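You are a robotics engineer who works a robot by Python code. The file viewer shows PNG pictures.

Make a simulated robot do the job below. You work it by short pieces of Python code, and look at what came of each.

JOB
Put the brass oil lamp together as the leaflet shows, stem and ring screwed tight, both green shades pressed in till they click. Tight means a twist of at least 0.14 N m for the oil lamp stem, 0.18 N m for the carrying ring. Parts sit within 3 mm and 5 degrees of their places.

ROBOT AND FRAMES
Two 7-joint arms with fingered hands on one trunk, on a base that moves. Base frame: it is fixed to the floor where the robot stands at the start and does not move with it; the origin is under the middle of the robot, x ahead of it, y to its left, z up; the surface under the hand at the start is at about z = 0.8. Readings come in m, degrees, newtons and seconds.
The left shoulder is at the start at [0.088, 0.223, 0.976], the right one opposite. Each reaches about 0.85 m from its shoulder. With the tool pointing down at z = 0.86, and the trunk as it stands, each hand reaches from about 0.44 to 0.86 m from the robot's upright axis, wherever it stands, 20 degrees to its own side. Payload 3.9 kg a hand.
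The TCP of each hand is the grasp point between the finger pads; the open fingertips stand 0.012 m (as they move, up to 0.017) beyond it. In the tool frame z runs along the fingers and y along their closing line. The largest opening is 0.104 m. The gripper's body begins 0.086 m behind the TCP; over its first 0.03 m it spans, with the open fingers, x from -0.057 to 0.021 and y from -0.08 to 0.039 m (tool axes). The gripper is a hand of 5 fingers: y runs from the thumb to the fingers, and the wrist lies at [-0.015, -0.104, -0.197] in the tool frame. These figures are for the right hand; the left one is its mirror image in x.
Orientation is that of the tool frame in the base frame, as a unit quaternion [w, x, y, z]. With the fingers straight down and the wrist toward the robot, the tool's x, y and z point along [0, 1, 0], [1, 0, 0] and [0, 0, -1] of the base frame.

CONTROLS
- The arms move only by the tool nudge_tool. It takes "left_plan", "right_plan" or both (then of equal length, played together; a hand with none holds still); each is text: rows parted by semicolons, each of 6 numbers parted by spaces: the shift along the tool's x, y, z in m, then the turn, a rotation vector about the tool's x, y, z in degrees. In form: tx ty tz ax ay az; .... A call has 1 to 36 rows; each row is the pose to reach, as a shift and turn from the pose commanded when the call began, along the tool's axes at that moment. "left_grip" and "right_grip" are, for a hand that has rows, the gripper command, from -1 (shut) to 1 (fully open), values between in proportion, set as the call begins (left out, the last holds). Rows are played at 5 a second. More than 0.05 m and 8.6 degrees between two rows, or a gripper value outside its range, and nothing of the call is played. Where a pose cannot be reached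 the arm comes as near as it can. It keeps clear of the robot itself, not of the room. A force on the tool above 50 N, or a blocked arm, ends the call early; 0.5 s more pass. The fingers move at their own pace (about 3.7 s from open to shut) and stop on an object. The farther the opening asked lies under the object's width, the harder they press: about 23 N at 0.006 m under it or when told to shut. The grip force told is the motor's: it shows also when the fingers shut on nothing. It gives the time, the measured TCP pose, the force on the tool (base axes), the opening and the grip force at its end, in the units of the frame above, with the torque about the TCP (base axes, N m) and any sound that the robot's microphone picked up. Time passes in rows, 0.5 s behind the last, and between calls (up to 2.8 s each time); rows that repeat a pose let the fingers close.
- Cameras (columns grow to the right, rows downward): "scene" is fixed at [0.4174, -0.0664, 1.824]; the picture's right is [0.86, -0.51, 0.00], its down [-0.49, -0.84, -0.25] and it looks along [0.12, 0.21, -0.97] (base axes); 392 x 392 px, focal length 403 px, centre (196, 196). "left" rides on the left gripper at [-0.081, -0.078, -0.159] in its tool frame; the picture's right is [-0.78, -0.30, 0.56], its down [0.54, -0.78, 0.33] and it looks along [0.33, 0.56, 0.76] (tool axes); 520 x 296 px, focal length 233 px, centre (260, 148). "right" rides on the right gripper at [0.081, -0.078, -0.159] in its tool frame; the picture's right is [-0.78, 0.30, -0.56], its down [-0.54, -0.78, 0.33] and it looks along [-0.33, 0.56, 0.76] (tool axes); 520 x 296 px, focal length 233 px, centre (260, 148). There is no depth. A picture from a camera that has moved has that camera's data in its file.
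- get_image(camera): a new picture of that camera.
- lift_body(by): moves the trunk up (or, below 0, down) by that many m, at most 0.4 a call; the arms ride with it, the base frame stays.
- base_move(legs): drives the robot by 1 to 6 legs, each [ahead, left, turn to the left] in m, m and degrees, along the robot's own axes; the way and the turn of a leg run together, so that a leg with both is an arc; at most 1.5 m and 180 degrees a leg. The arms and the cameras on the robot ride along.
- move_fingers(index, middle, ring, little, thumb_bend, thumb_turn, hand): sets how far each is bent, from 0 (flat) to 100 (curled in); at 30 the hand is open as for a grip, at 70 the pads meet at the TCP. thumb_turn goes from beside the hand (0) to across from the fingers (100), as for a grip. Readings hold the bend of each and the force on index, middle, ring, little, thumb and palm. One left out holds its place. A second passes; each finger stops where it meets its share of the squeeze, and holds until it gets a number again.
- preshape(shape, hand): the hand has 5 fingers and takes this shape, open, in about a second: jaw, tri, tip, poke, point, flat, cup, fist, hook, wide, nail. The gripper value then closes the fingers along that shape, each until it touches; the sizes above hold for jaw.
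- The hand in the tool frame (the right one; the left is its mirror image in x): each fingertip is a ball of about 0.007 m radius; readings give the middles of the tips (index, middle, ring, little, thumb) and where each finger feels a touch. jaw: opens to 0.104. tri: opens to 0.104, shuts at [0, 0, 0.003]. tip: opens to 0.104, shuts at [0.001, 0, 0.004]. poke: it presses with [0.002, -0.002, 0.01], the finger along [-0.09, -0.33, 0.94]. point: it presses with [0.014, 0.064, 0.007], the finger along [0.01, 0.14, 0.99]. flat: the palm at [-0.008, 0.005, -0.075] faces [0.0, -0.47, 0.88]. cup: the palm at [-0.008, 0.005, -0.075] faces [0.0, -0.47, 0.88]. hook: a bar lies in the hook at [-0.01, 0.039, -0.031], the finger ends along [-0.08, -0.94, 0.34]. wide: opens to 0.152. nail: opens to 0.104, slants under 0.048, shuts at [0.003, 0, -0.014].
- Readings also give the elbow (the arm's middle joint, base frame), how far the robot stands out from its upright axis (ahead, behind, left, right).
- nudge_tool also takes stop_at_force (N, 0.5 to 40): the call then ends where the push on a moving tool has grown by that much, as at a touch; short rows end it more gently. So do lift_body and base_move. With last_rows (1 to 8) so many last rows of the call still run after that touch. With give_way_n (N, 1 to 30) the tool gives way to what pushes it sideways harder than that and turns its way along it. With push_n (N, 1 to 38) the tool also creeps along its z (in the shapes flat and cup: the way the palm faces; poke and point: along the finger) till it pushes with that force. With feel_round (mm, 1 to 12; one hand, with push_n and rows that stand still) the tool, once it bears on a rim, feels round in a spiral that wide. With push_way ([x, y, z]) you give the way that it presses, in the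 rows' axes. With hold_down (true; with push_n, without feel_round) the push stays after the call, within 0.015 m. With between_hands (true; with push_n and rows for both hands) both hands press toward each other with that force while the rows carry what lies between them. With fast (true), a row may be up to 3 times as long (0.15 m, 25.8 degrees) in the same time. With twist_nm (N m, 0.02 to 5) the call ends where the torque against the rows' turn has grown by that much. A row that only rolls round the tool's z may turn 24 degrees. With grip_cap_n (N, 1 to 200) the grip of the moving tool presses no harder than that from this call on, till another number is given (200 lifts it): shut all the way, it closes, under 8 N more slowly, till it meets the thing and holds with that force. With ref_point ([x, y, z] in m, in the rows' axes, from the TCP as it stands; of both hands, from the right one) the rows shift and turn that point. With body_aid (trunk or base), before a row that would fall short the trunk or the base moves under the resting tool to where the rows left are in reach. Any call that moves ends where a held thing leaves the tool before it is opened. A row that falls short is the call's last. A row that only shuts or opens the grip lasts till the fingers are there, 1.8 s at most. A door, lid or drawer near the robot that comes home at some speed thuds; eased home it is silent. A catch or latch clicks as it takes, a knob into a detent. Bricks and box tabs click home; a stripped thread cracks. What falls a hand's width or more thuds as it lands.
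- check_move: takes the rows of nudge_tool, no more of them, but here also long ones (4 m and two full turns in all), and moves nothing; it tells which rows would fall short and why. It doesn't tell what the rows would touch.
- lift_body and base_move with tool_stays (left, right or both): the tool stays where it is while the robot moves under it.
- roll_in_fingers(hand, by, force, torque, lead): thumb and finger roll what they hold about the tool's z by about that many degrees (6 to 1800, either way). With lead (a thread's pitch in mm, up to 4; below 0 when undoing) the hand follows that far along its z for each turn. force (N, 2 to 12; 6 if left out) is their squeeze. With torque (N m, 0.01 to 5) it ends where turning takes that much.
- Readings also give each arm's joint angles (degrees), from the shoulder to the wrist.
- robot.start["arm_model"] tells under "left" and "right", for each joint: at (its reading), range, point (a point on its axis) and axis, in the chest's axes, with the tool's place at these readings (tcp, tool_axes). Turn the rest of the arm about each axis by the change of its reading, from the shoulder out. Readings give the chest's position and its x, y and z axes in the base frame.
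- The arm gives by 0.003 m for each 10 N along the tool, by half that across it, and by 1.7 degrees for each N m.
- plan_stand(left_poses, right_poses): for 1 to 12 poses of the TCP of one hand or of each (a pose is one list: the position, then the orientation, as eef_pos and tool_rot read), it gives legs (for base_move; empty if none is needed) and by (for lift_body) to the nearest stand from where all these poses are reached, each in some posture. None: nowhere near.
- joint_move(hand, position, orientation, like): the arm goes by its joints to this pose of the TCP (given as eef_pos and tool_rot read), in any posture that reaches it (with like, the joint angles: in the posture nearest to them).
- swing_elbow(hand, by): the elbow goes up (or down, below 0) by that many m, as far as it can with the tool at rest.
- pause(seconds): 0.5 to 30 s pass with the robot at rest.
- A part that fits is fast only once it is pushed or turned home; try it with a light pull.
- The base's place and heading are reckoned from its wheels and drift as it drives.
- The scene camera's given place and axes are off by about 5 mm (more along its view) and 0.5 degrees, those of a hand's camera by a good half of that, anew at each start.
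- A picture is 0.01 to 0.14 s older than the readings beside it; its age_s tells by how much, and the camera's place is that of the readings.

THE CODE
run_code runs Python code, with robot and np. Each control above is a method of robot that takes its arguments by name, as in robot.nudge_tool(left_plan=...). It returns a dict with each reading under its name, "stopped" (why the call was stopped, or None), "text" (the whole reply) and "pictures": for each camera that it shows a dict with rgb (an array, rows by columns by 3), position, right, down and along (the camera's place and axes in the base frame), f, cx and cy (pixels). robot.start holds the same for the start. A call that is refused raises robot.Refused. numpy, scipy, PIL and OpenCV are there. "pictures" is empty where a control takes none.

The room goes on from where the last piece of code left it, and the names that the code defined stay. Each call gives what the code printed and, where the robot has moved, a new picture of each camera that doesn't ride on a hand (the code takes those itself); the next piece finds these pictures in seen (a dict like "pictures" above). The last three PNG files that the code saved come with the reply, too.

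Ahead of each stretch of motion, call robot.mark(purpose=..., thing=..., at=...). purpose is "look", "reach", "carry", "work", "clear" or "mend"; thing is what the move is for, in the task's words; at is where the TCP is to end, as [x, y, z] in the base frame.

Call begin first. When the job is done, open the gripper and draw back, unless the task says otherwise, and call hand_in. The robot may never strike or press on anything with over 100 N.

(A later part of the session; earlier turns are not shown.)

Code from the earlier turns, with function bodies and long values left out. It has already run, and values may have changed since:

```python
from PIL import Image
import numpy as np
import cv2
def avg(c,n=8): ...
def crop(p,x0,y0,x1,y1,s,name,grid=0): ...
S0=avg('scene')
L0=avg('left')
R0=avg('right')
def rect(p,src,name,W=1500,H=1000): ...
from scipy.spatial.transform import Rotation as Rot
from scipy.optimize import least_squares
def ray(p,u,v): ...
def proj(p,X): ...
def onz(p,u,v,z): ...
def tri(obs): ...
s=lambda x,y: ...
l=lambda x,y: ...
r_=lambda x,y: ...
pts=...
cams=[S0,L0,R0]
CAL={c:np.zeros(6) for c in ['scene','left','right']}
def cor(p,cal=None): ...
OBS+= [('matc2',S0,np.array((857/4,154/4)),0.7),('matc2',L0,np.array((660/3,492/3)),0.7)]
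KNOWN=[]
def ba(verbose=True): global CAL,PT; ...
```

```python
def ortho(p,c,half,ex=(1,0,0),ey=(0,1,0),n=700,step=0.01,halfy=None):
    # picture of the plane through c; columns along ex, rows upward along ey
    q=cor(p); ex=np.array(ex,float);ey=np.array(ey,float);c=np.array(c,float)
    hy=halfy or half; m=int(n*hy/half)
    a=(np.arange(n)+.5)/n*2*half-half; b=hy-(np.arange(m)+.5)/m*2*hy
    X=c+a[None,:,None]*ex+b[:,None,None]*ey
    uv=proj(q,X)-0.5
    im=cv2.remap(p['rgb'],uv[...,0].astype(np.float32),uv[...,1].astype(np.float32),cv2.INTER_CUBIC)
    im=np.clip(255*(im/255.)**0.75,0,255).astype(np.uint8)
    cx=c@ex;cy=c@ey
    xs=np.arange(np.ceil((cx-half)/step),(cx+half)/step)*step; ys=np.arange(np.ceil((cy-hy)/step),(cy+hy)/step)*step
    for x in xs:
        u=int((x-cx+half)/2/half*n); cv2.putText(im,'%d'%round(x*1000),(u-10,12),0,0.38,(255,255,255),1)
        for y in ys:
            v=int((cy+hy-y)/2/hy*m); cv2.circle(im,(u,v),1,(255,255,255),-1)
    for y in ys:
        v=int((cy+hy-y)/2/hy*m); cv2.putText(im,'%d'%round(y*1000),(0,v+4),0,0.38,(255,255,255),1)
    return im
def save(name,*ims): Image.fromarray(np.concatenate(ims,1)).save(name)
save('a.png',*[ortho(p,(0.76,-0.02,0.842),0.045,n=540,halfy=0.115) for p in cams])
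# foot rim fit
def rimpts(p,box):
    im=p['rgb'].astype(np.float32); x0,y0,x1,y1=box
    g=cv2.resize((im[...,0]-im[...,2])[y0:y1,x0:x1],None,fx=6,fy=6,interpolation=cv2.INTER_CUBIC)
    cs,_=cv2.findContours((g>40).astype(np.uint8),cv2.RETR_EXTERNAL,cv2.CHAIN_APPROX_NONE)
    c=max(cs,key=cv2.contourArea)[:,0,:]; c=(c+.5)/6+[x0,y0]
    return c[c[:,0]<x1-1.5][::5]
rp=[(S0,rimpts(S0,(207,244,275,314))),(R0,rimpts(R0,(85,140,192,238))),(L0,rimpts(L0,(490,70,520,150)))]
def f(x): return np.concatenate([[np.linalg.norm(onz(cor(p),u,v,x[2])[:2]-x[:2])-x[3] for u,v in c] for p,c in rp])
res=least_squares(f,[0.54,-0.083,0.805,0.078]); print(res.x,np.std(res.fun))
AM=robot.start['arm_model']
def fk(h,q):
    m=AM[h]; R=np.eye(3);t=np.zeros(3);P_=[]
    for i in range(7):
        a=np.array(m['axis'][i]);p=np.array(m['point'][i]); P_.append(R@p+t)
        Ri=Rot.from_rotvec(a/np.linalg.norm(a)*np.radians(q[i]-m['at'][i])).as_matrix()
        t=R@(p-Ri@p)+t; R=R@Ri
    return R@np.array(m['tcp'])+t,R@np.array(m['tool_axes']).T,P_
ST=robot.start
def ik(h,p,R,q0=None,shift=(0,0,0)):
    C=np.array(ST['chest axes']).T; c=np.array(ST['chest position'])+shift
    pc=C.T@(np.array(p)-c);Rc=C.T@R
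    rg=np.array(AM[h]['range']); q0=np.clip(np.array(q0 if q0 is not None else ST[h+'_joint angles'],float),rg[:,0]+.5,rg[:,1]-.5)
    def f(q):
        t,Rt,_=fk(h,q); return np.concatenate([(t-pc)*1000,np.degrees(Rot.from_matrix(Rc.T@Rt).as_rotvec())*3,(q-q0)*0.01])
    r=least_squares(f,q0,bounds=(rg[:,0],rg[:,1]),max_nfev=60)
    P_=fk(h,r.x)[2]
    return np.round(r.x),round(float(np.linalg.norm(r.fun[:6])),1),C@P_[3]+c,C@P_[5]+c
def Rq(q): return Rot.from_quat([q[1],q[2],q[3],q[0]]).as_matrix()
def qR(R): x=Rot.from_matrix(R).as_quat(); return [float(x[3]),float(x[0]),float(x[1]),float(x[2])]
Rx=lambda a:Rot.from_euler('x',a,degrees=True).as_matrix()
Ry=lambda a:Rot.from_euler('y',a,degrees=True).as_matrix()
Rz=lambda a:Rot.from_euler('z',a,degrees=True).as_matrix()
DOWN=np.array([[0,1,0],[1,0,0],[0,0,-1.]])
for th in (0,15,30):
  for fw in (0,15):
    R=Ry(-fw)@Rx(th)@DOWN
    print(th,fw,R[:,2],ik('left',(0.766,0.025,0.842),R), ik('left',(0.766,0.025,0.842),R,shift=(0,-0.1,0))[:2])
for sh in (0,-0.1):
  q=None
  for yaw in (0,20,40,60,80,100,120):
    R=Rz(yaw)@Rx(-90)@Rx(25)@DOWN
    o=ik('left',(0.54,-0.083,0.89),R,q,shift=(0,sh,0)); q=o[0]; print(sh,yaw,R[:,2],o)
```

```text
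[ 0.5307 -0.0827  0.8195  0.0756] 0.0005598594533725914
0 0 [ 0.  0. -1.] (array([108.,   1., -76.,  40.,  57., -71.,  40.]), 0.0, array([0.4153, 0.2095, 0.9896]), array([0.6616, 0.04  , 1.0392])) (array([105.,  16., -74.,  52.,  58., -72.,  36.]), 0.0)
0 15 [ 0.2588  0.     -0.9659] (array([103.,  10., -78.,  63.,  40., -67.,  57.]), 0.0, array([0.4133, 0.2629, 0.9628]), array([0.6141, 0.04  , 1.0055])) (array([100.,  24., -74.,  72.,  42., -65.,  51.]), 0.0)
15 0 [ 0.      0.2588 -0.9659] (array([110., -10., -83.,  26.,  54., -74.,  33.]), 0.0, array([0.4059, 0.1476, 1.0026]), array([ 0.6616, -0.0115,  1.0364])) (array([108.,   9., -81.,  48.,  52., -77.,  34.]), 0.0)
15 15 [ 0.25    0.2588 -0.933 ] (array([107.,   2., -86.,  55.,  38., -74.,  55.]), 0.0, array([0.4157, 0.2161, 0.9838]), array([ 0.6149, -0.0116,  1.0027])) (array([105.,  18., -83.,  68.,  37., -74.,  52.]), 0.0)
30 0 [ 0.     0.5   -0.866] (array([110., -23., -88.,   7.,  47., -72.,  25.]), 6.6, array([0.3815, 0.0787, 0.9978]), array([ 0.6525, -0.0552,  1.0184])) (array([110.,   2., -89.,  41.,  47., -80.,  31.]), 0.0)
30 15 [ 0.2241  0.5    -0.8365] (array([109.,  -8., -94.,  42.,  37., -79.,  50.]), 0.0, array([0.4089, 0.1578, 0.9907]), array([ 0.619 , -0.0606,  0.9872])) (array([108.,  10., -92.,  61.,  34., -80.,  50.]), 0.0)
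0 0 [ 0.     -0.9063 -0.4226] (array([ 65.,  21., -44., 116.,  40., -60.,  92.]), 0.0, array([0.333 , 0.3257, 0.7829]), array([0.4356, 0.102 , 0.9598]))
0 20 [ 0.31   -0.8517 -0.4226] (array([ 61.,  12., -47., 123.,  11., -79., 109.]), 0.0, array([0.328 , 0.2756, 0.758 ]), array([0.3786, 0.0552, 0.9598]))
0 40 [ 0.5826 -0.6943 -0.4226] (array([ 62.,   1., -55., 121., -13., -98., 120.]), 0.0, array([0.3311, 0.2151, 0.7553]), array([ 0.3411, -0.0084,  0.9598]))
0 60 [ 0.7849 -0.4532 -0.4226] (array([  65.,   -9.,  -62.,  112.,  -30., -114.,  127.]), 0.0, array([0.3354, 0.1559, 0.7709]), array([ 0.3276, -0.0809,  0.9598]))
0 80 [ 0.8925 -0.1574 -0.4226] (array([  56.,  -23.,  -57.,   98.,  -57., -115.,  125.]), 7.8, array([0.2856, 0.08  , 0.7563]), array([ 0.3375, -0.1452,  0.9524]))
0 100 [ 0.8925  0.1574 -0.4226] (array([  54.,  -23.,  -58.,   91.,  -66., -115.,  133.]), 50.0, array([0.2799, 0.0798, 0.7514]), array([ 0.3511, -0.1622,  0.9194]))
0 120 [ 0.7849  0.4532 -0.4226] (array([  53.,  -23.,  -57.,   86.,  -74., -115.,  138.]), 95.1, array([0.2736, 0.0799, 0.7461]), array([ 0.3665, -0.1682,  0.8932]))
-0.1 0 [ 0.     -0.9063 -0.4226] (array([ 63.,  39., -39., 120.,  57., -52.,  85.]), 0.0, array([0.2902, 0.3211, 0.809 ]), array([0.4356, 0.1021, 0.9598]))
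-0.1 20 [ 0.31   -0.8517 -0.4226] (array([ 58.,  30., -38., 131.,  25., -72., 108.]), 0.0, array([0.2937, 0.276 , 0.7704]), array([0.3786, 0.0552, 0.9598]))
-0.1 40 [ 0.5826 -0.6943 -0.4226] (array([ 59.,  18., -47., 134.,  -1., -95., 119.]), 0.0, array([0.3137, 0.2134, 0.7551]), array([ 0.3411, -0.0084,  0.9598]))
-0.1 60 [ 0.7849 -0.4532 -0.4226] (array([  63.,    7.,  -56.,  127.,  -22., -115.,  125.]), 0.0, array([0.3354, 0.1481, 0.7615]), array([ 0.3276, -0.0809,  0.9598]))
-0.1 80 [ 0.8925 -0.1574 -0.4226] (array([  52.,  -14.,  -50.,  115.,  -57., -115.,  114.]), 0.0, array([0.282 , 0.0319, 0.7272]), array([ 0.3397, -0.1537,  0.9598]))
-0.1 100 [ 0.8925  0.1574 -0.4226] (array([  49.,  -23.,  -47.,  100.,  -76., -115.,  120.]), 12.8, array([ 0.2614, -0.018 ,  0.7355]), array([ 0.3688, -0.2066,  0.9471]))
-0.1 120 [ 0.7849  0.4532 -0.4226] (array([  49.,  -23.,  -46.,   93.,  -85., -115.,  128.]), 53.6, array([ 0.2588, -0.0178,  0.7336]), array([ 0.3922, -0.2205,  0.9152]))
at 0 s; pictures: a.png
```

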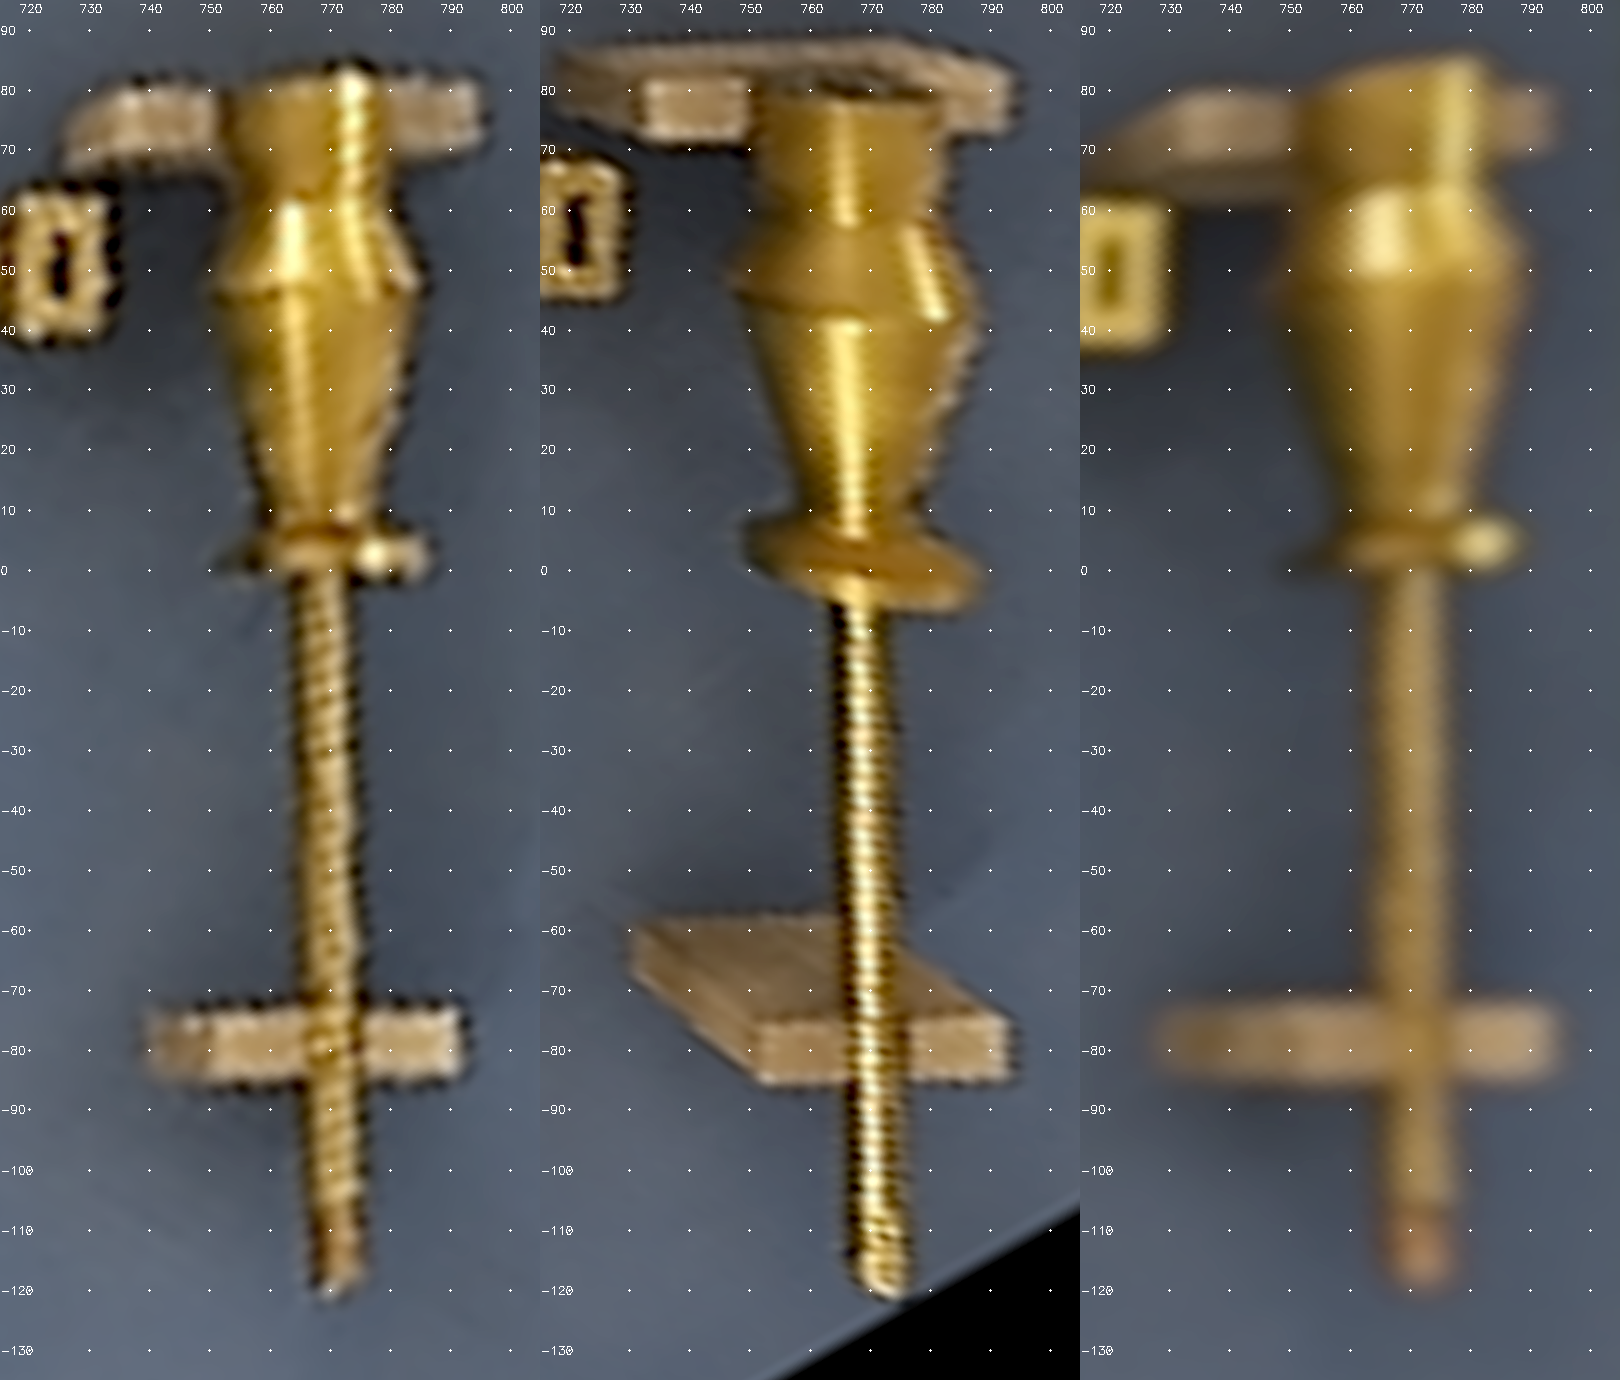

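```python
from scipy.spatial.transform import Slerp
from scipy.ndimage import gaussian_filter1d
def pose(h): return np.array(ST[h+'_eef_pos']),Rq(ST[h+'_tool_rot'])
def dense(h,wps,vs,va,blend=0.06,start=None):
    p0,R0_=start or pose(h); Ps=[p0]+[np.array(w[0],float) for w in wps]; Rs=[R0_]
    for w in wps: Rs.append(w[1] if w[1] is not None else Rs[-1])
    d=[max(np.linalg.norm(Ps[i+1]-Ps[i])/vs,np.degrees(Rot.from_matrix(Rs[i].T@Rs[i+1]).magnitude())/va,wps[i][2] if len(wps[i])>2 else 1e-3) for i in range(len(wps))]
    T=np.concatenate([[0],np.cumsum(d)]); t=np.linspace(0,T[-1],400)
    P_=np.stack([np.interp(t,T,np.array(Ps)[:,k]) for k in range(3)],1)
    Q=Slerp(T,Rot.from_matrix(Rs))(np.clip(t,0,T[-1])).as_quat()
    for i in range(1,len(Q)):
        if Q[i]@Q[i-1]<0: Q[i]*=-1
    if len(wps)>1:
        sg=min(0.6/T[-1],blend)*400
        def sm(A):
            B=np.concatenate([2*A[0]-A[:0:-1],A,2*A[-1]-A[-2::-1]]); return gaussian_filter1d(B,sg,axis=0)[399:799]
        P_=sm(P_);Q=sm(Q)
    return T[-1],P_,Q
def ease(n,ramp=2.0):
    t=np.linspace(0,n,2000); r=min(ramp,n/2); v=np.minimum(1,np.minimum(t,n-t)/r); s_=np.cumsum(v); s_/=s_[-1]
    return np.interp(np.arange(1,n+1),t,s_)
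def torows(h,poses):
    p0,R0_=pose(h)
    return '; '.join(' '.join('%.5f'%v for v in np.concatenate([R0_.T@(p-p0),np.degrees(Rot.from_matrix(R0_.T@R).as_rotvec())])) for p,R in poses)
def plan(left=None,right=None,vs=0.04,va=7.5,hold=0,nmin=1):
    D={h:dense(h,w,vs,va) for h,w in (('left',left),('right',right)) if w}
    n=max(nmin,int(np.ceil(max(d[0] for d in D.values())+min(2,max(d[0] for d in D.values())))))
    out={}
    for h,(T,P_,Q) in D.items():
        u=ease(n)*399; g=np.arange(400)
        ps=[(np.array([np.interp(x,g,P_[:,k]) for k in range(3)]),Rot.from_quat([np.interp(x,g,Q[:,k]) for k in range(4)]).as_matrix()) for x in u]
        out[h+'_plan']=torows(h,ps+[ps[-1]]*hold)
    return out
def upd(r,hs=('left',),full=False):
    global ST
    ST={**ST,**{k:v for k,v in r.items() if k!='pictures'}}
    if full: print(r['text']); return r
    known=set(robot.start.keys())
    print('t',r.get('t'),'stopped:',r['stopped'],{k:v for k,v in r.items() if k not in known})
    ex=[ln for ln in r['text'].split('\n') if ln.split(':')[0] not in r]
    if ex: print('  |',' / '.join(ex))
    for h in hs:
        print(' ',h,r[h+'_eef_pos'],r[h+'_tool_rot'],'F',r[h+'_contact_force'],'T',r[h+'_torque'],'w',r[h+'_gripper_width'],'g',r[h+'_grasp_force'],'ff',r[h+'_finger forces'],'q',r[h+'_joint angles'])
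    return r
def go(left=None,right=None,vs=0.04,va=7.5,hold=0,nmin=1,**kw):
    pl=plan(left,right,vs,va,hold,nmin)
    return upd(robot.nudge_tool(**pl,**kw),[k[:-5] for k in pl])
def chk(left=None,right=None,vs=0.04,va=7.5):
    pl=plan(left,right,vs,va); print({k:v.count(';')+1 for k,v in pl.items()},robot.check_move(**pl)['text'])
def pic(c,n=4):
    p=avg(c,n); p['cam']=c
    if c!='scene': p['pose']=pose(c)
    return p
gv=lambda w:float(np.clip(2*w/0.104-1,-1,1))
robot.mark(purpose='reach',thing='oil lamp stem',at=[0.768,0.025,0.847])
r=upd(robot.preshape(shape='tri',hand='left')); print(r['left_fingertips'],r['left_bend'])
robot.mark(purpose='reach',thing='oil lamp foot',at=[0.48,-0.235,0.83])
r=upd(robot.preshape(shape='flat',hand='right'),['right']); print(r['right_fingertips'],r['right_bend'])
Rpick=Rz(1.3)@Ry(-8)@Rx(20)@DOWN
Rhold=Rz(70)@Ry(-10)@DOWN
print(ik('right',(0.48,-0.235,0.83),Rhold))
chk(left=[((0.75,0.025,0.94),Rpick),((0.768,0.025,0.847),Rpick)],right=[((0.47,-0.25,0.87),Rhold),((0.48,-0.235,0.81),Rhold)])
```

```text
t 0.9 stopped: None {}
  left [0.5156, 0.2599, 1.1319] [-0.001, 0.707, 0.707, -0.001] F [0.8, 0.1, -0.3] T [0.01, -0.02, 0.0] w 0.1018 g 0.0 ff [0.1, 0.1, 0.1, 0.1, 0.1, 0.1] q [132.2, 43.4, -56.7, 88.0, 80.5, -115.4, 40.2]
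[[-0.0096, 0.0579, 0.0029], [0.0096, 0.0587, 0.0044], [0.025, -0.0074, -0.0521], [0.0368, -0.0096, -0.0555], [0.0004, -0.0595, 0.0021]] [31.0, 30.0, 93.0, 92.0, 30.0, 97.0]
t 1.8 stopped: None {}
  right [0.4929, -0.1461, 1.1139] [-0.001, 0.707, 0.707, -0.001] F [-0.7, 0.7, 0.2] T [-0.01, 0.03, 0.01] w 0.0001 g 0.0 ff [0.0, 0.0, 0.0, 0.0, 0.0, 0.0] q [133.3, 33.0, -59.9, 95.4, -96.4, 115.3, -121.2]
[[0.0121, 0.096, -0.0238], [-0.0102, 0.1038, -0.0178], [-0.0313, 0.094, -0.021], [-0.0528, 0.0719, -0.0306], [0.0486, 0.0509, -0.0437]] [0.0, 1.0, 3.0, 5.0, 33.0, 8.0]
(array([ 160.,   67., -147.,  131.,  -96.,   29., -172.]), 71.2, array([ 0.1825, -0.5199,  1.0776]), array([ 0.3759, -0.3002,  0.9988]))
{'left_plan': 14, 'right_plan': 14} right hand would fall short: row 8, 9, 10, 11, 12, 13, 14 (row 8: joint 7 at its end (1 is at the shoulder); short by 0.004 m and 1.0 degrees; another posture of the arm reaches the last pose; with body_aid the robot looks for a place from which the rows are in reach)
left fingertips at the last pose, as now bent (base frame): [[0.826, 0.018, 0.851], [0.826, 0.035, 0.857], [0.752, 0.028, 0.908], [0.749, 0.037, 0.918], [0.708, 0.023, 0.839]]
right fingertips at the last pose, as now bent (base frame): [[0.5, -0.148, 0.851], [0.524, -0.147, 0.846], [0.541, -0.163, 0.848], [0.552, -0.193, 0.855], [0.449, -0.18, 0.863]]
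at 2 s; pictures: scene
```

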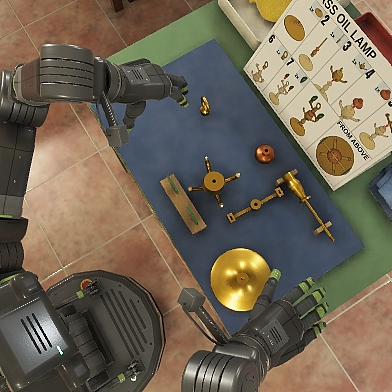

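```python
FOOT=np.array([0.532,-0.083,0.82])
mid=np.array(ST['right_fingertips'][1])
for hd in (30,40,50,60):
  for tl in (0,8):
    R=Rz(hd)@Ry(-tl)@DOWN
    tip=FOOT+0.058*np.array([np.cos(np.radians(-100)),np.sin(np.radians(-100)),0])+[0,0,0.008]
    p=tip-R@mid
    print(hd,tl,p,ik('right',p,R))
    chk(right=[(p+[0,0,0.05],R),(p,R)])
```

```text
30 0 [ 0.4269 -0.1832  0.8102] (array([  99.,   69.,  -75.,  139., -109.,   69., -137.]), 0.0, array([ 0.2214, -0.5223,  0.9654]), array([ 0.344 , -0.2483,  1.0075]))
{'right_plan': 10} every row is in reach
right fingertips at the last pose, as now bent (base frame): [[0.504, -0.126, 0.835], [0.523, -0.142, 0.829], [0.525, -0.165, 0.832], [0.516, -0.195, 0.843], [0.447, -0.117, 0.854]]
30 8 [ 0.43   -0.1814  0.7959] (array([  97.,   74.,  -80.,  143., -121.,   59., -134.]), 0.0, array([ 0.1938, -0.5331,  0.9625]), array([ 0.3241, -0.2598,  0.9768]))
{'right_plan': 11} every row is in reach
right fingertips at the last pose, as now bent (base frame): [[0.503, -0.127, 0.834], [0.523, -0.142, 0.829], [0.525, -0.165, 0.83], [0.514, -0.195, 0.838], [0.444, -0.118, 0.847]]
40 0 [ 0.4359 -0.199   0.8102] (array([  99.,   73.,  -75.,  134., -100.,   63., -157.]), 0.0, array([ 0.2027, -0.53  ,  0.9668]), array([ 0.3655, -0.2776,  1.0075]))
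{'right_plan': 10} every row is in reach
right fingertips at the last pose, as now bent (base frame): [[0.502, -0.13, 0.835], [0.523, -0.142, 0.829], [0.529, -0.164, 0.832], [0.525, -0.195, 0.843], [0.443, -0.13, 0.854]]
40 8 [ 0.4385 -0.1968  0.7959] (array([  98.,   78.,  -81.,  137., -107.,   50., -155.]), 0.0, array([ 0.1729, -0.5396,  0.967 ]), array([ 0.3479, -0.2923,  0.9768]))
{'right_plan': 11} every row is in reach
right fingertips at the last pose, as now bent (base frame): [[0.501, -0.13, 0.834], [0.523, -0.142, 0.829], [0.529, -0.164, 0.83], [0.524, -0.196, 0.838], [0.441, -0.132, 0.847]]
50 0 [ 0.4474 -0.2131  0.8102] (array([ 115.,   74.,  -94.,  129.,  -90.,   56., -172.]), 6.4, array([ 0.1973, -0.5316,  0.9924]), array([ 0.3869, -0.2957,  1.0082]))
{'right_plan': 10} right hand would fall short: row 10 (row 10: joint 7 at its end (1 is at the shoulder); short by 0.01 m and 2.0 degrees; another posture of the arm reaches the last pose; with body_aid the robot looks for a place from which the rows are in reach)
right fingertips at the last pose, as now bent (base frame): [[0.5, -0.133, 0.835], [0.523, -0.142, 0.829], [0.533, -0.162, 0.832], [0.534, -0.194, 0.843], [0.443, -0.144, 0.855]]
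50 8 [ 0.4496 -0.2104  0.7959] (array([ 157.,   71., -147.,  131.,  -91.,   30., -172.]), 7.6, array([ 0.1739, -0.5294,  1.0544]), array([ 0.37  , -0.3118,  0.9767]))
{'right_plan': 11} right hand would fall short: row 9, 10, 11 (row 9: joint 7 at its end (1 is at the shoulder); short by 0.022 m and 3.0 degrees; another posture of the arm reaches the last pose; with body_aid the robot looks for a place from which the rows are in reach)
right fingertips at the last pose, as now bent (base frame): [[0.499, -0.134, 0.833], [0.523, -0.142, 0.829], [0.533, -0.163, 0.83], [0.533, -0.195, 0.838], [0.441, -0.147, 0.847]]
60 0 [ 0.4612 -0.2249  0.8102] (array([ 149.,   67., -134.,  129.,  -90.,   43., -172.]), 36.7, array([ 0.2007, -0.5179,  1.0639]), array([ 0.3873, -0.2863,  1.0057]))
{'right_plan': 12} right hand would fall short: row 9, 10, 11, 12 (row 9: joint 7 at its end (1 is at the shoulder); short by 0.03 m and 6.0 degrees; another posture of the arm reaches the last pose; with body_aid the robot looks for a place from which the rows are in reach)
right fingertips at the last pose, as now bent (base frame): [[0.499, -0.137, 0.835], [0.523, -0.142, 0.829], [0.537, -0.16, 0.832], [0.543, -0.191, 0.843], [0.444, -0.158, 0.854]]
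60 8 [ 0.4629 -0.2219  0.7959] (array([ 156.,   68., -147.,  131.,  -95.,   29., -172.]), 36.4, array([ 0.1855, -0.5231,  1.0646]), array([ 0.3755, -0.3046,  0.9749]))
{'right_plan': 12} right hand would fall short: row 9, 10, 11, 12 (row 9: joint 7 at its end (1 is at the shoulder); short by 0.033 m and 8.0 degrees; another posture of the arm reaches the last pose; with body_aid the robot looks for a place from which the rows are in reach)
right fingertips at the last pose, as now bent (base frame): [[0.498, -0.138, 0.833], [0.523, -0.142, 0.829], [0.536, -0.161, 0.83], [0.542, -0.192, 0.838], [0.443, -0.161, 0.847]]
at 2 s; pictures: scene
```

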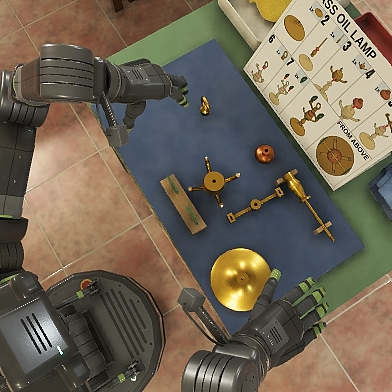

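```python
Rhold=Rz(40)@Ry(-4)@DOWN
tipR=FOOT+0.058*np.array([np.cos(np.radians(-95)),np.sin(np.radians(-95)),0])+[0,0,0.008]
pHold=tipR-Rhold@mid
pPre=np.array([0.768,0.025,0.847])-0.075*Rpick[:,2]
robot.mark(purpose='reach',thing='oil lamp stem',at=pPre.tolist())
r=go(left=[(pPre+[-0.03,0.02,0.06],Rpick),(pPre,Rpick)],right=[(pHold+[0,0,0.035],Rhold)],left_grip=gv(0.048),hold=1)
print(r['left_fingertips'],r['chest position'],r['robot x, y, heading'])
S1=pic('scene');L1=pic('left');R1=pic('right')
crop(L1,0,0,520,296,3,'a.png',20);crop(R1,0,0,520,296,3,'b.png',20)
```

```text
t 5.6 stopped: None {"left joints allow a turn about the tool's z of": [40.0, -10.0], "right joints allow a turn about the tool's z of": [340.0, -10.0]}
  left [0.7585, -0.0012, 0.9195] [-0.076, 0.678, 0.711, 0.172] F [-0.6, 0.1, 0.3] T [0.03, 0.0, -0.01] w 0.0473 g 0.0 ff [0.0, 0.0, 0.0, 0.0, 0.0, 0.1] q [118.3, -11.9, -89.4, 31.2, 53.3, -78.8, 40.5]
  right [0.4413, -0.2005, 0.8378] [0.017, 0.422, 0.906, 0.031] F [-0.3, 0.1, -0.8] T [-0.01, -0.02, 0.01] w 0.0961 g 0.1 ff [0.1, 0.1, 0.0, 0.0, 0.0, 0.0] q [99.3, 74.4, -70.1, 134.4, -97.1, 62.6, -157.4]
[[-0.0092, 0.0313, 0.0038], [0.0084, 0.0315, 0.0038], [0.0246, -0.0056, -0.0549], [0.0357, -0.0078, -0.0618], [-0.0002, -0.0317, 0.0034]] [0.0516, -0.0024, 0.9849] [-0.0025, -0.0011, -0.2]
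at 6 s; pictures: scene, a.png, b.png
```

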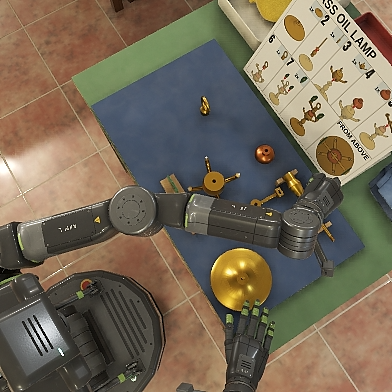

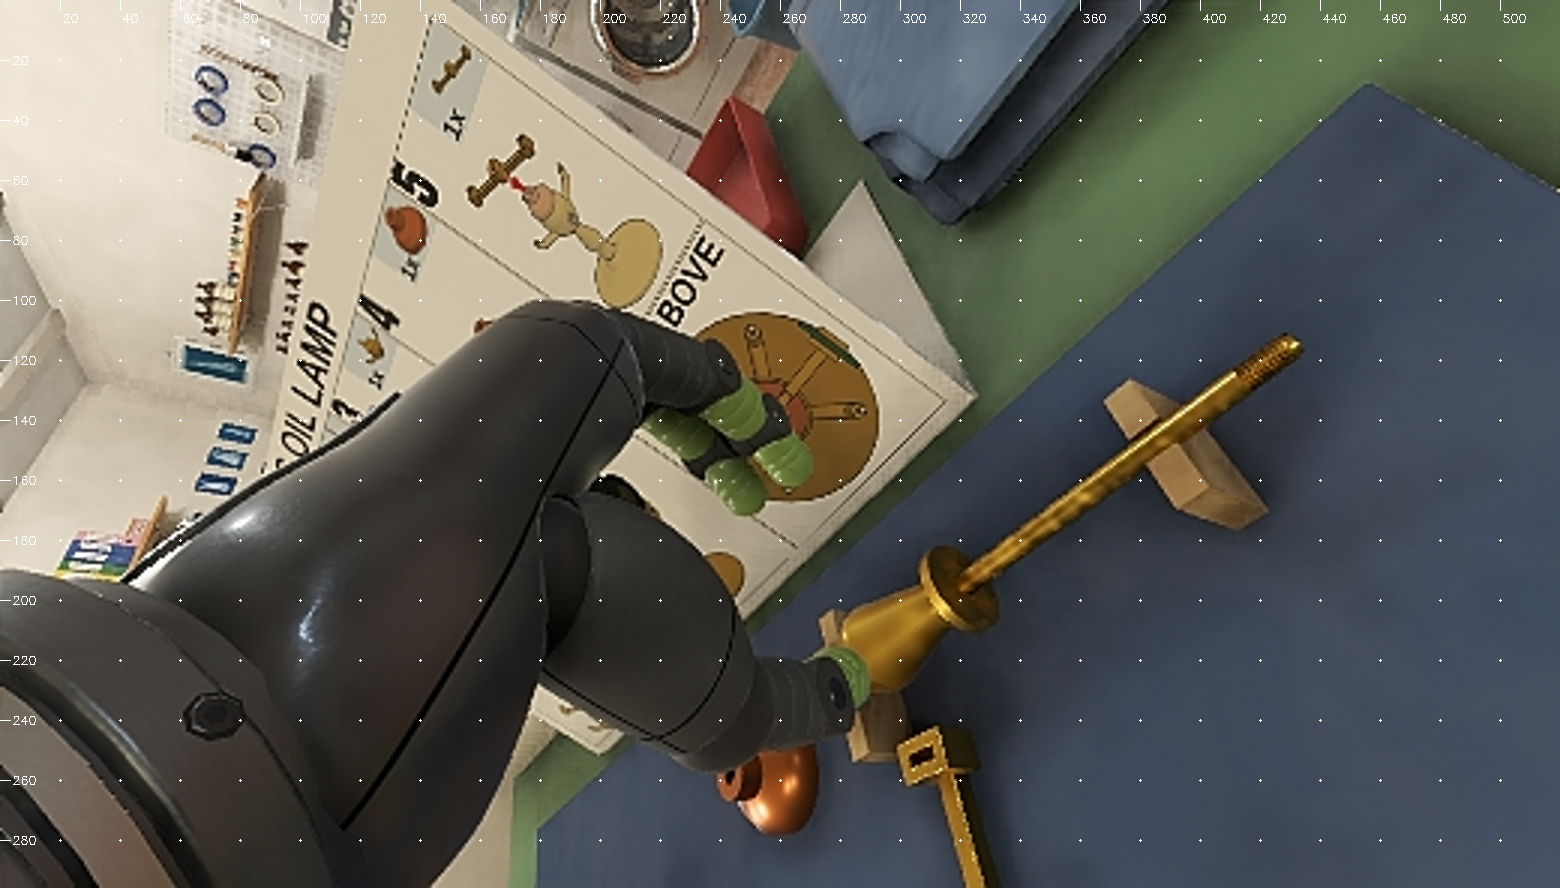

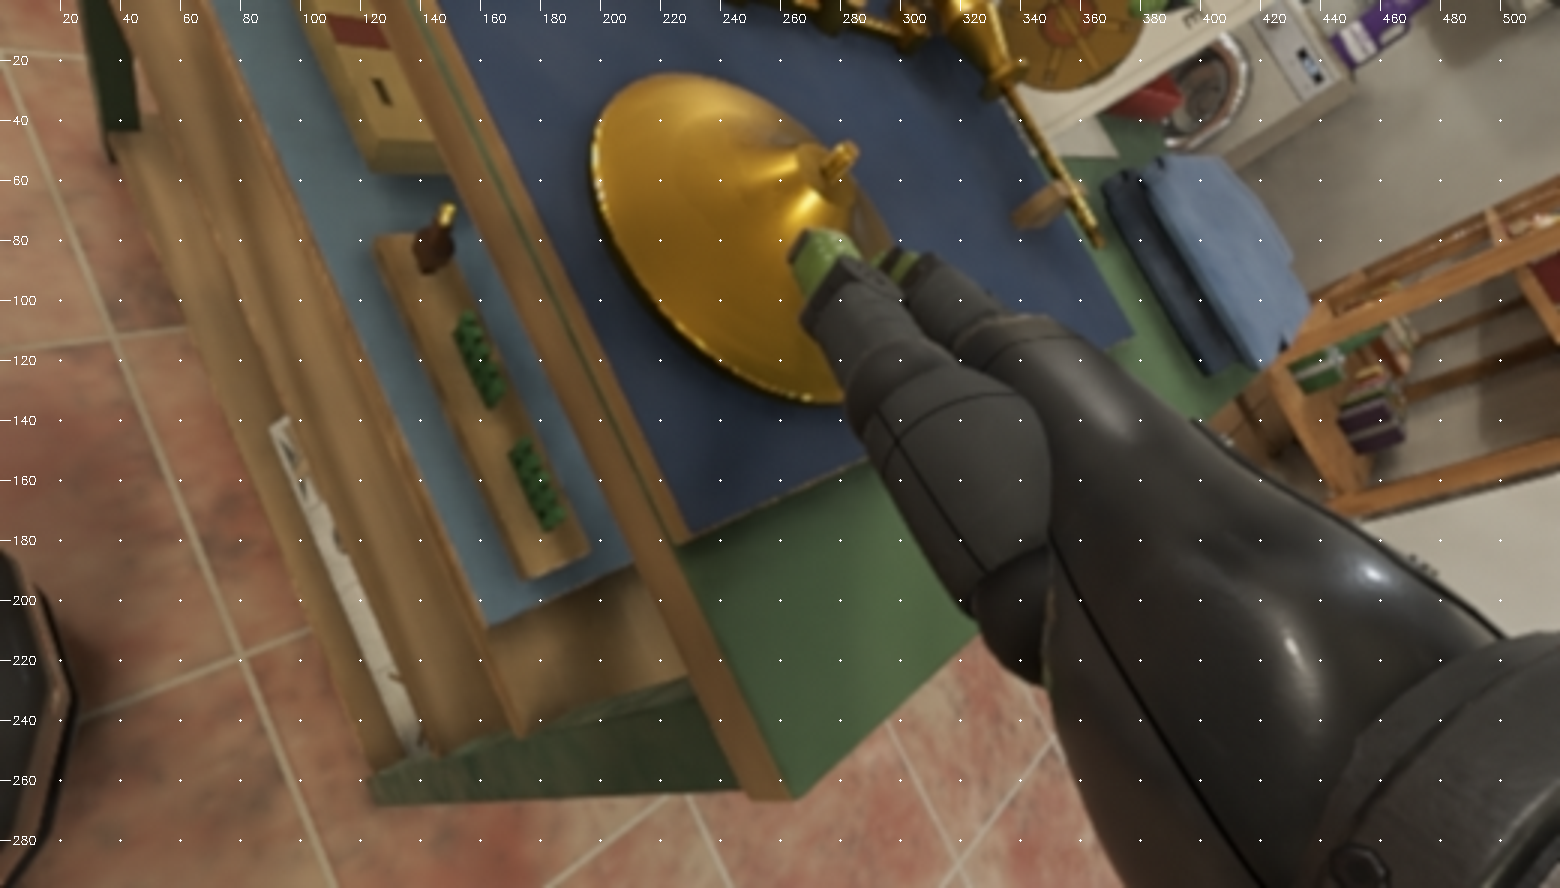

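```python
crop(L1,230,100,450,290,8,'a.png',10);crop(R1,190,0,390,140,9,'b.png',10);crop(L1,420,10,480,50,12,'c.png',10)
for n in ['tip','slotF','cap','leafR','matc','stud']: print(n,proj(cor(L1),PT[n]),proj(cor(R1),PT[n]))
```

```text
tip [433.215  110.4712] [367.3498  83.2048]
slotF [308.8771 250.0309] [305.0593   8.0498]
cap [244.8313 255.6987] [292.9165 -41.1217]
leafR [328.124  129.3735] [342.2957  53.3976]
matc [457.802   25.0516] [378.4546 112.5079]
stud [1178.0978 1342.3636] [279.3296  54.6565]
at 6 s; pictures: a.png, b.png, c.png
```

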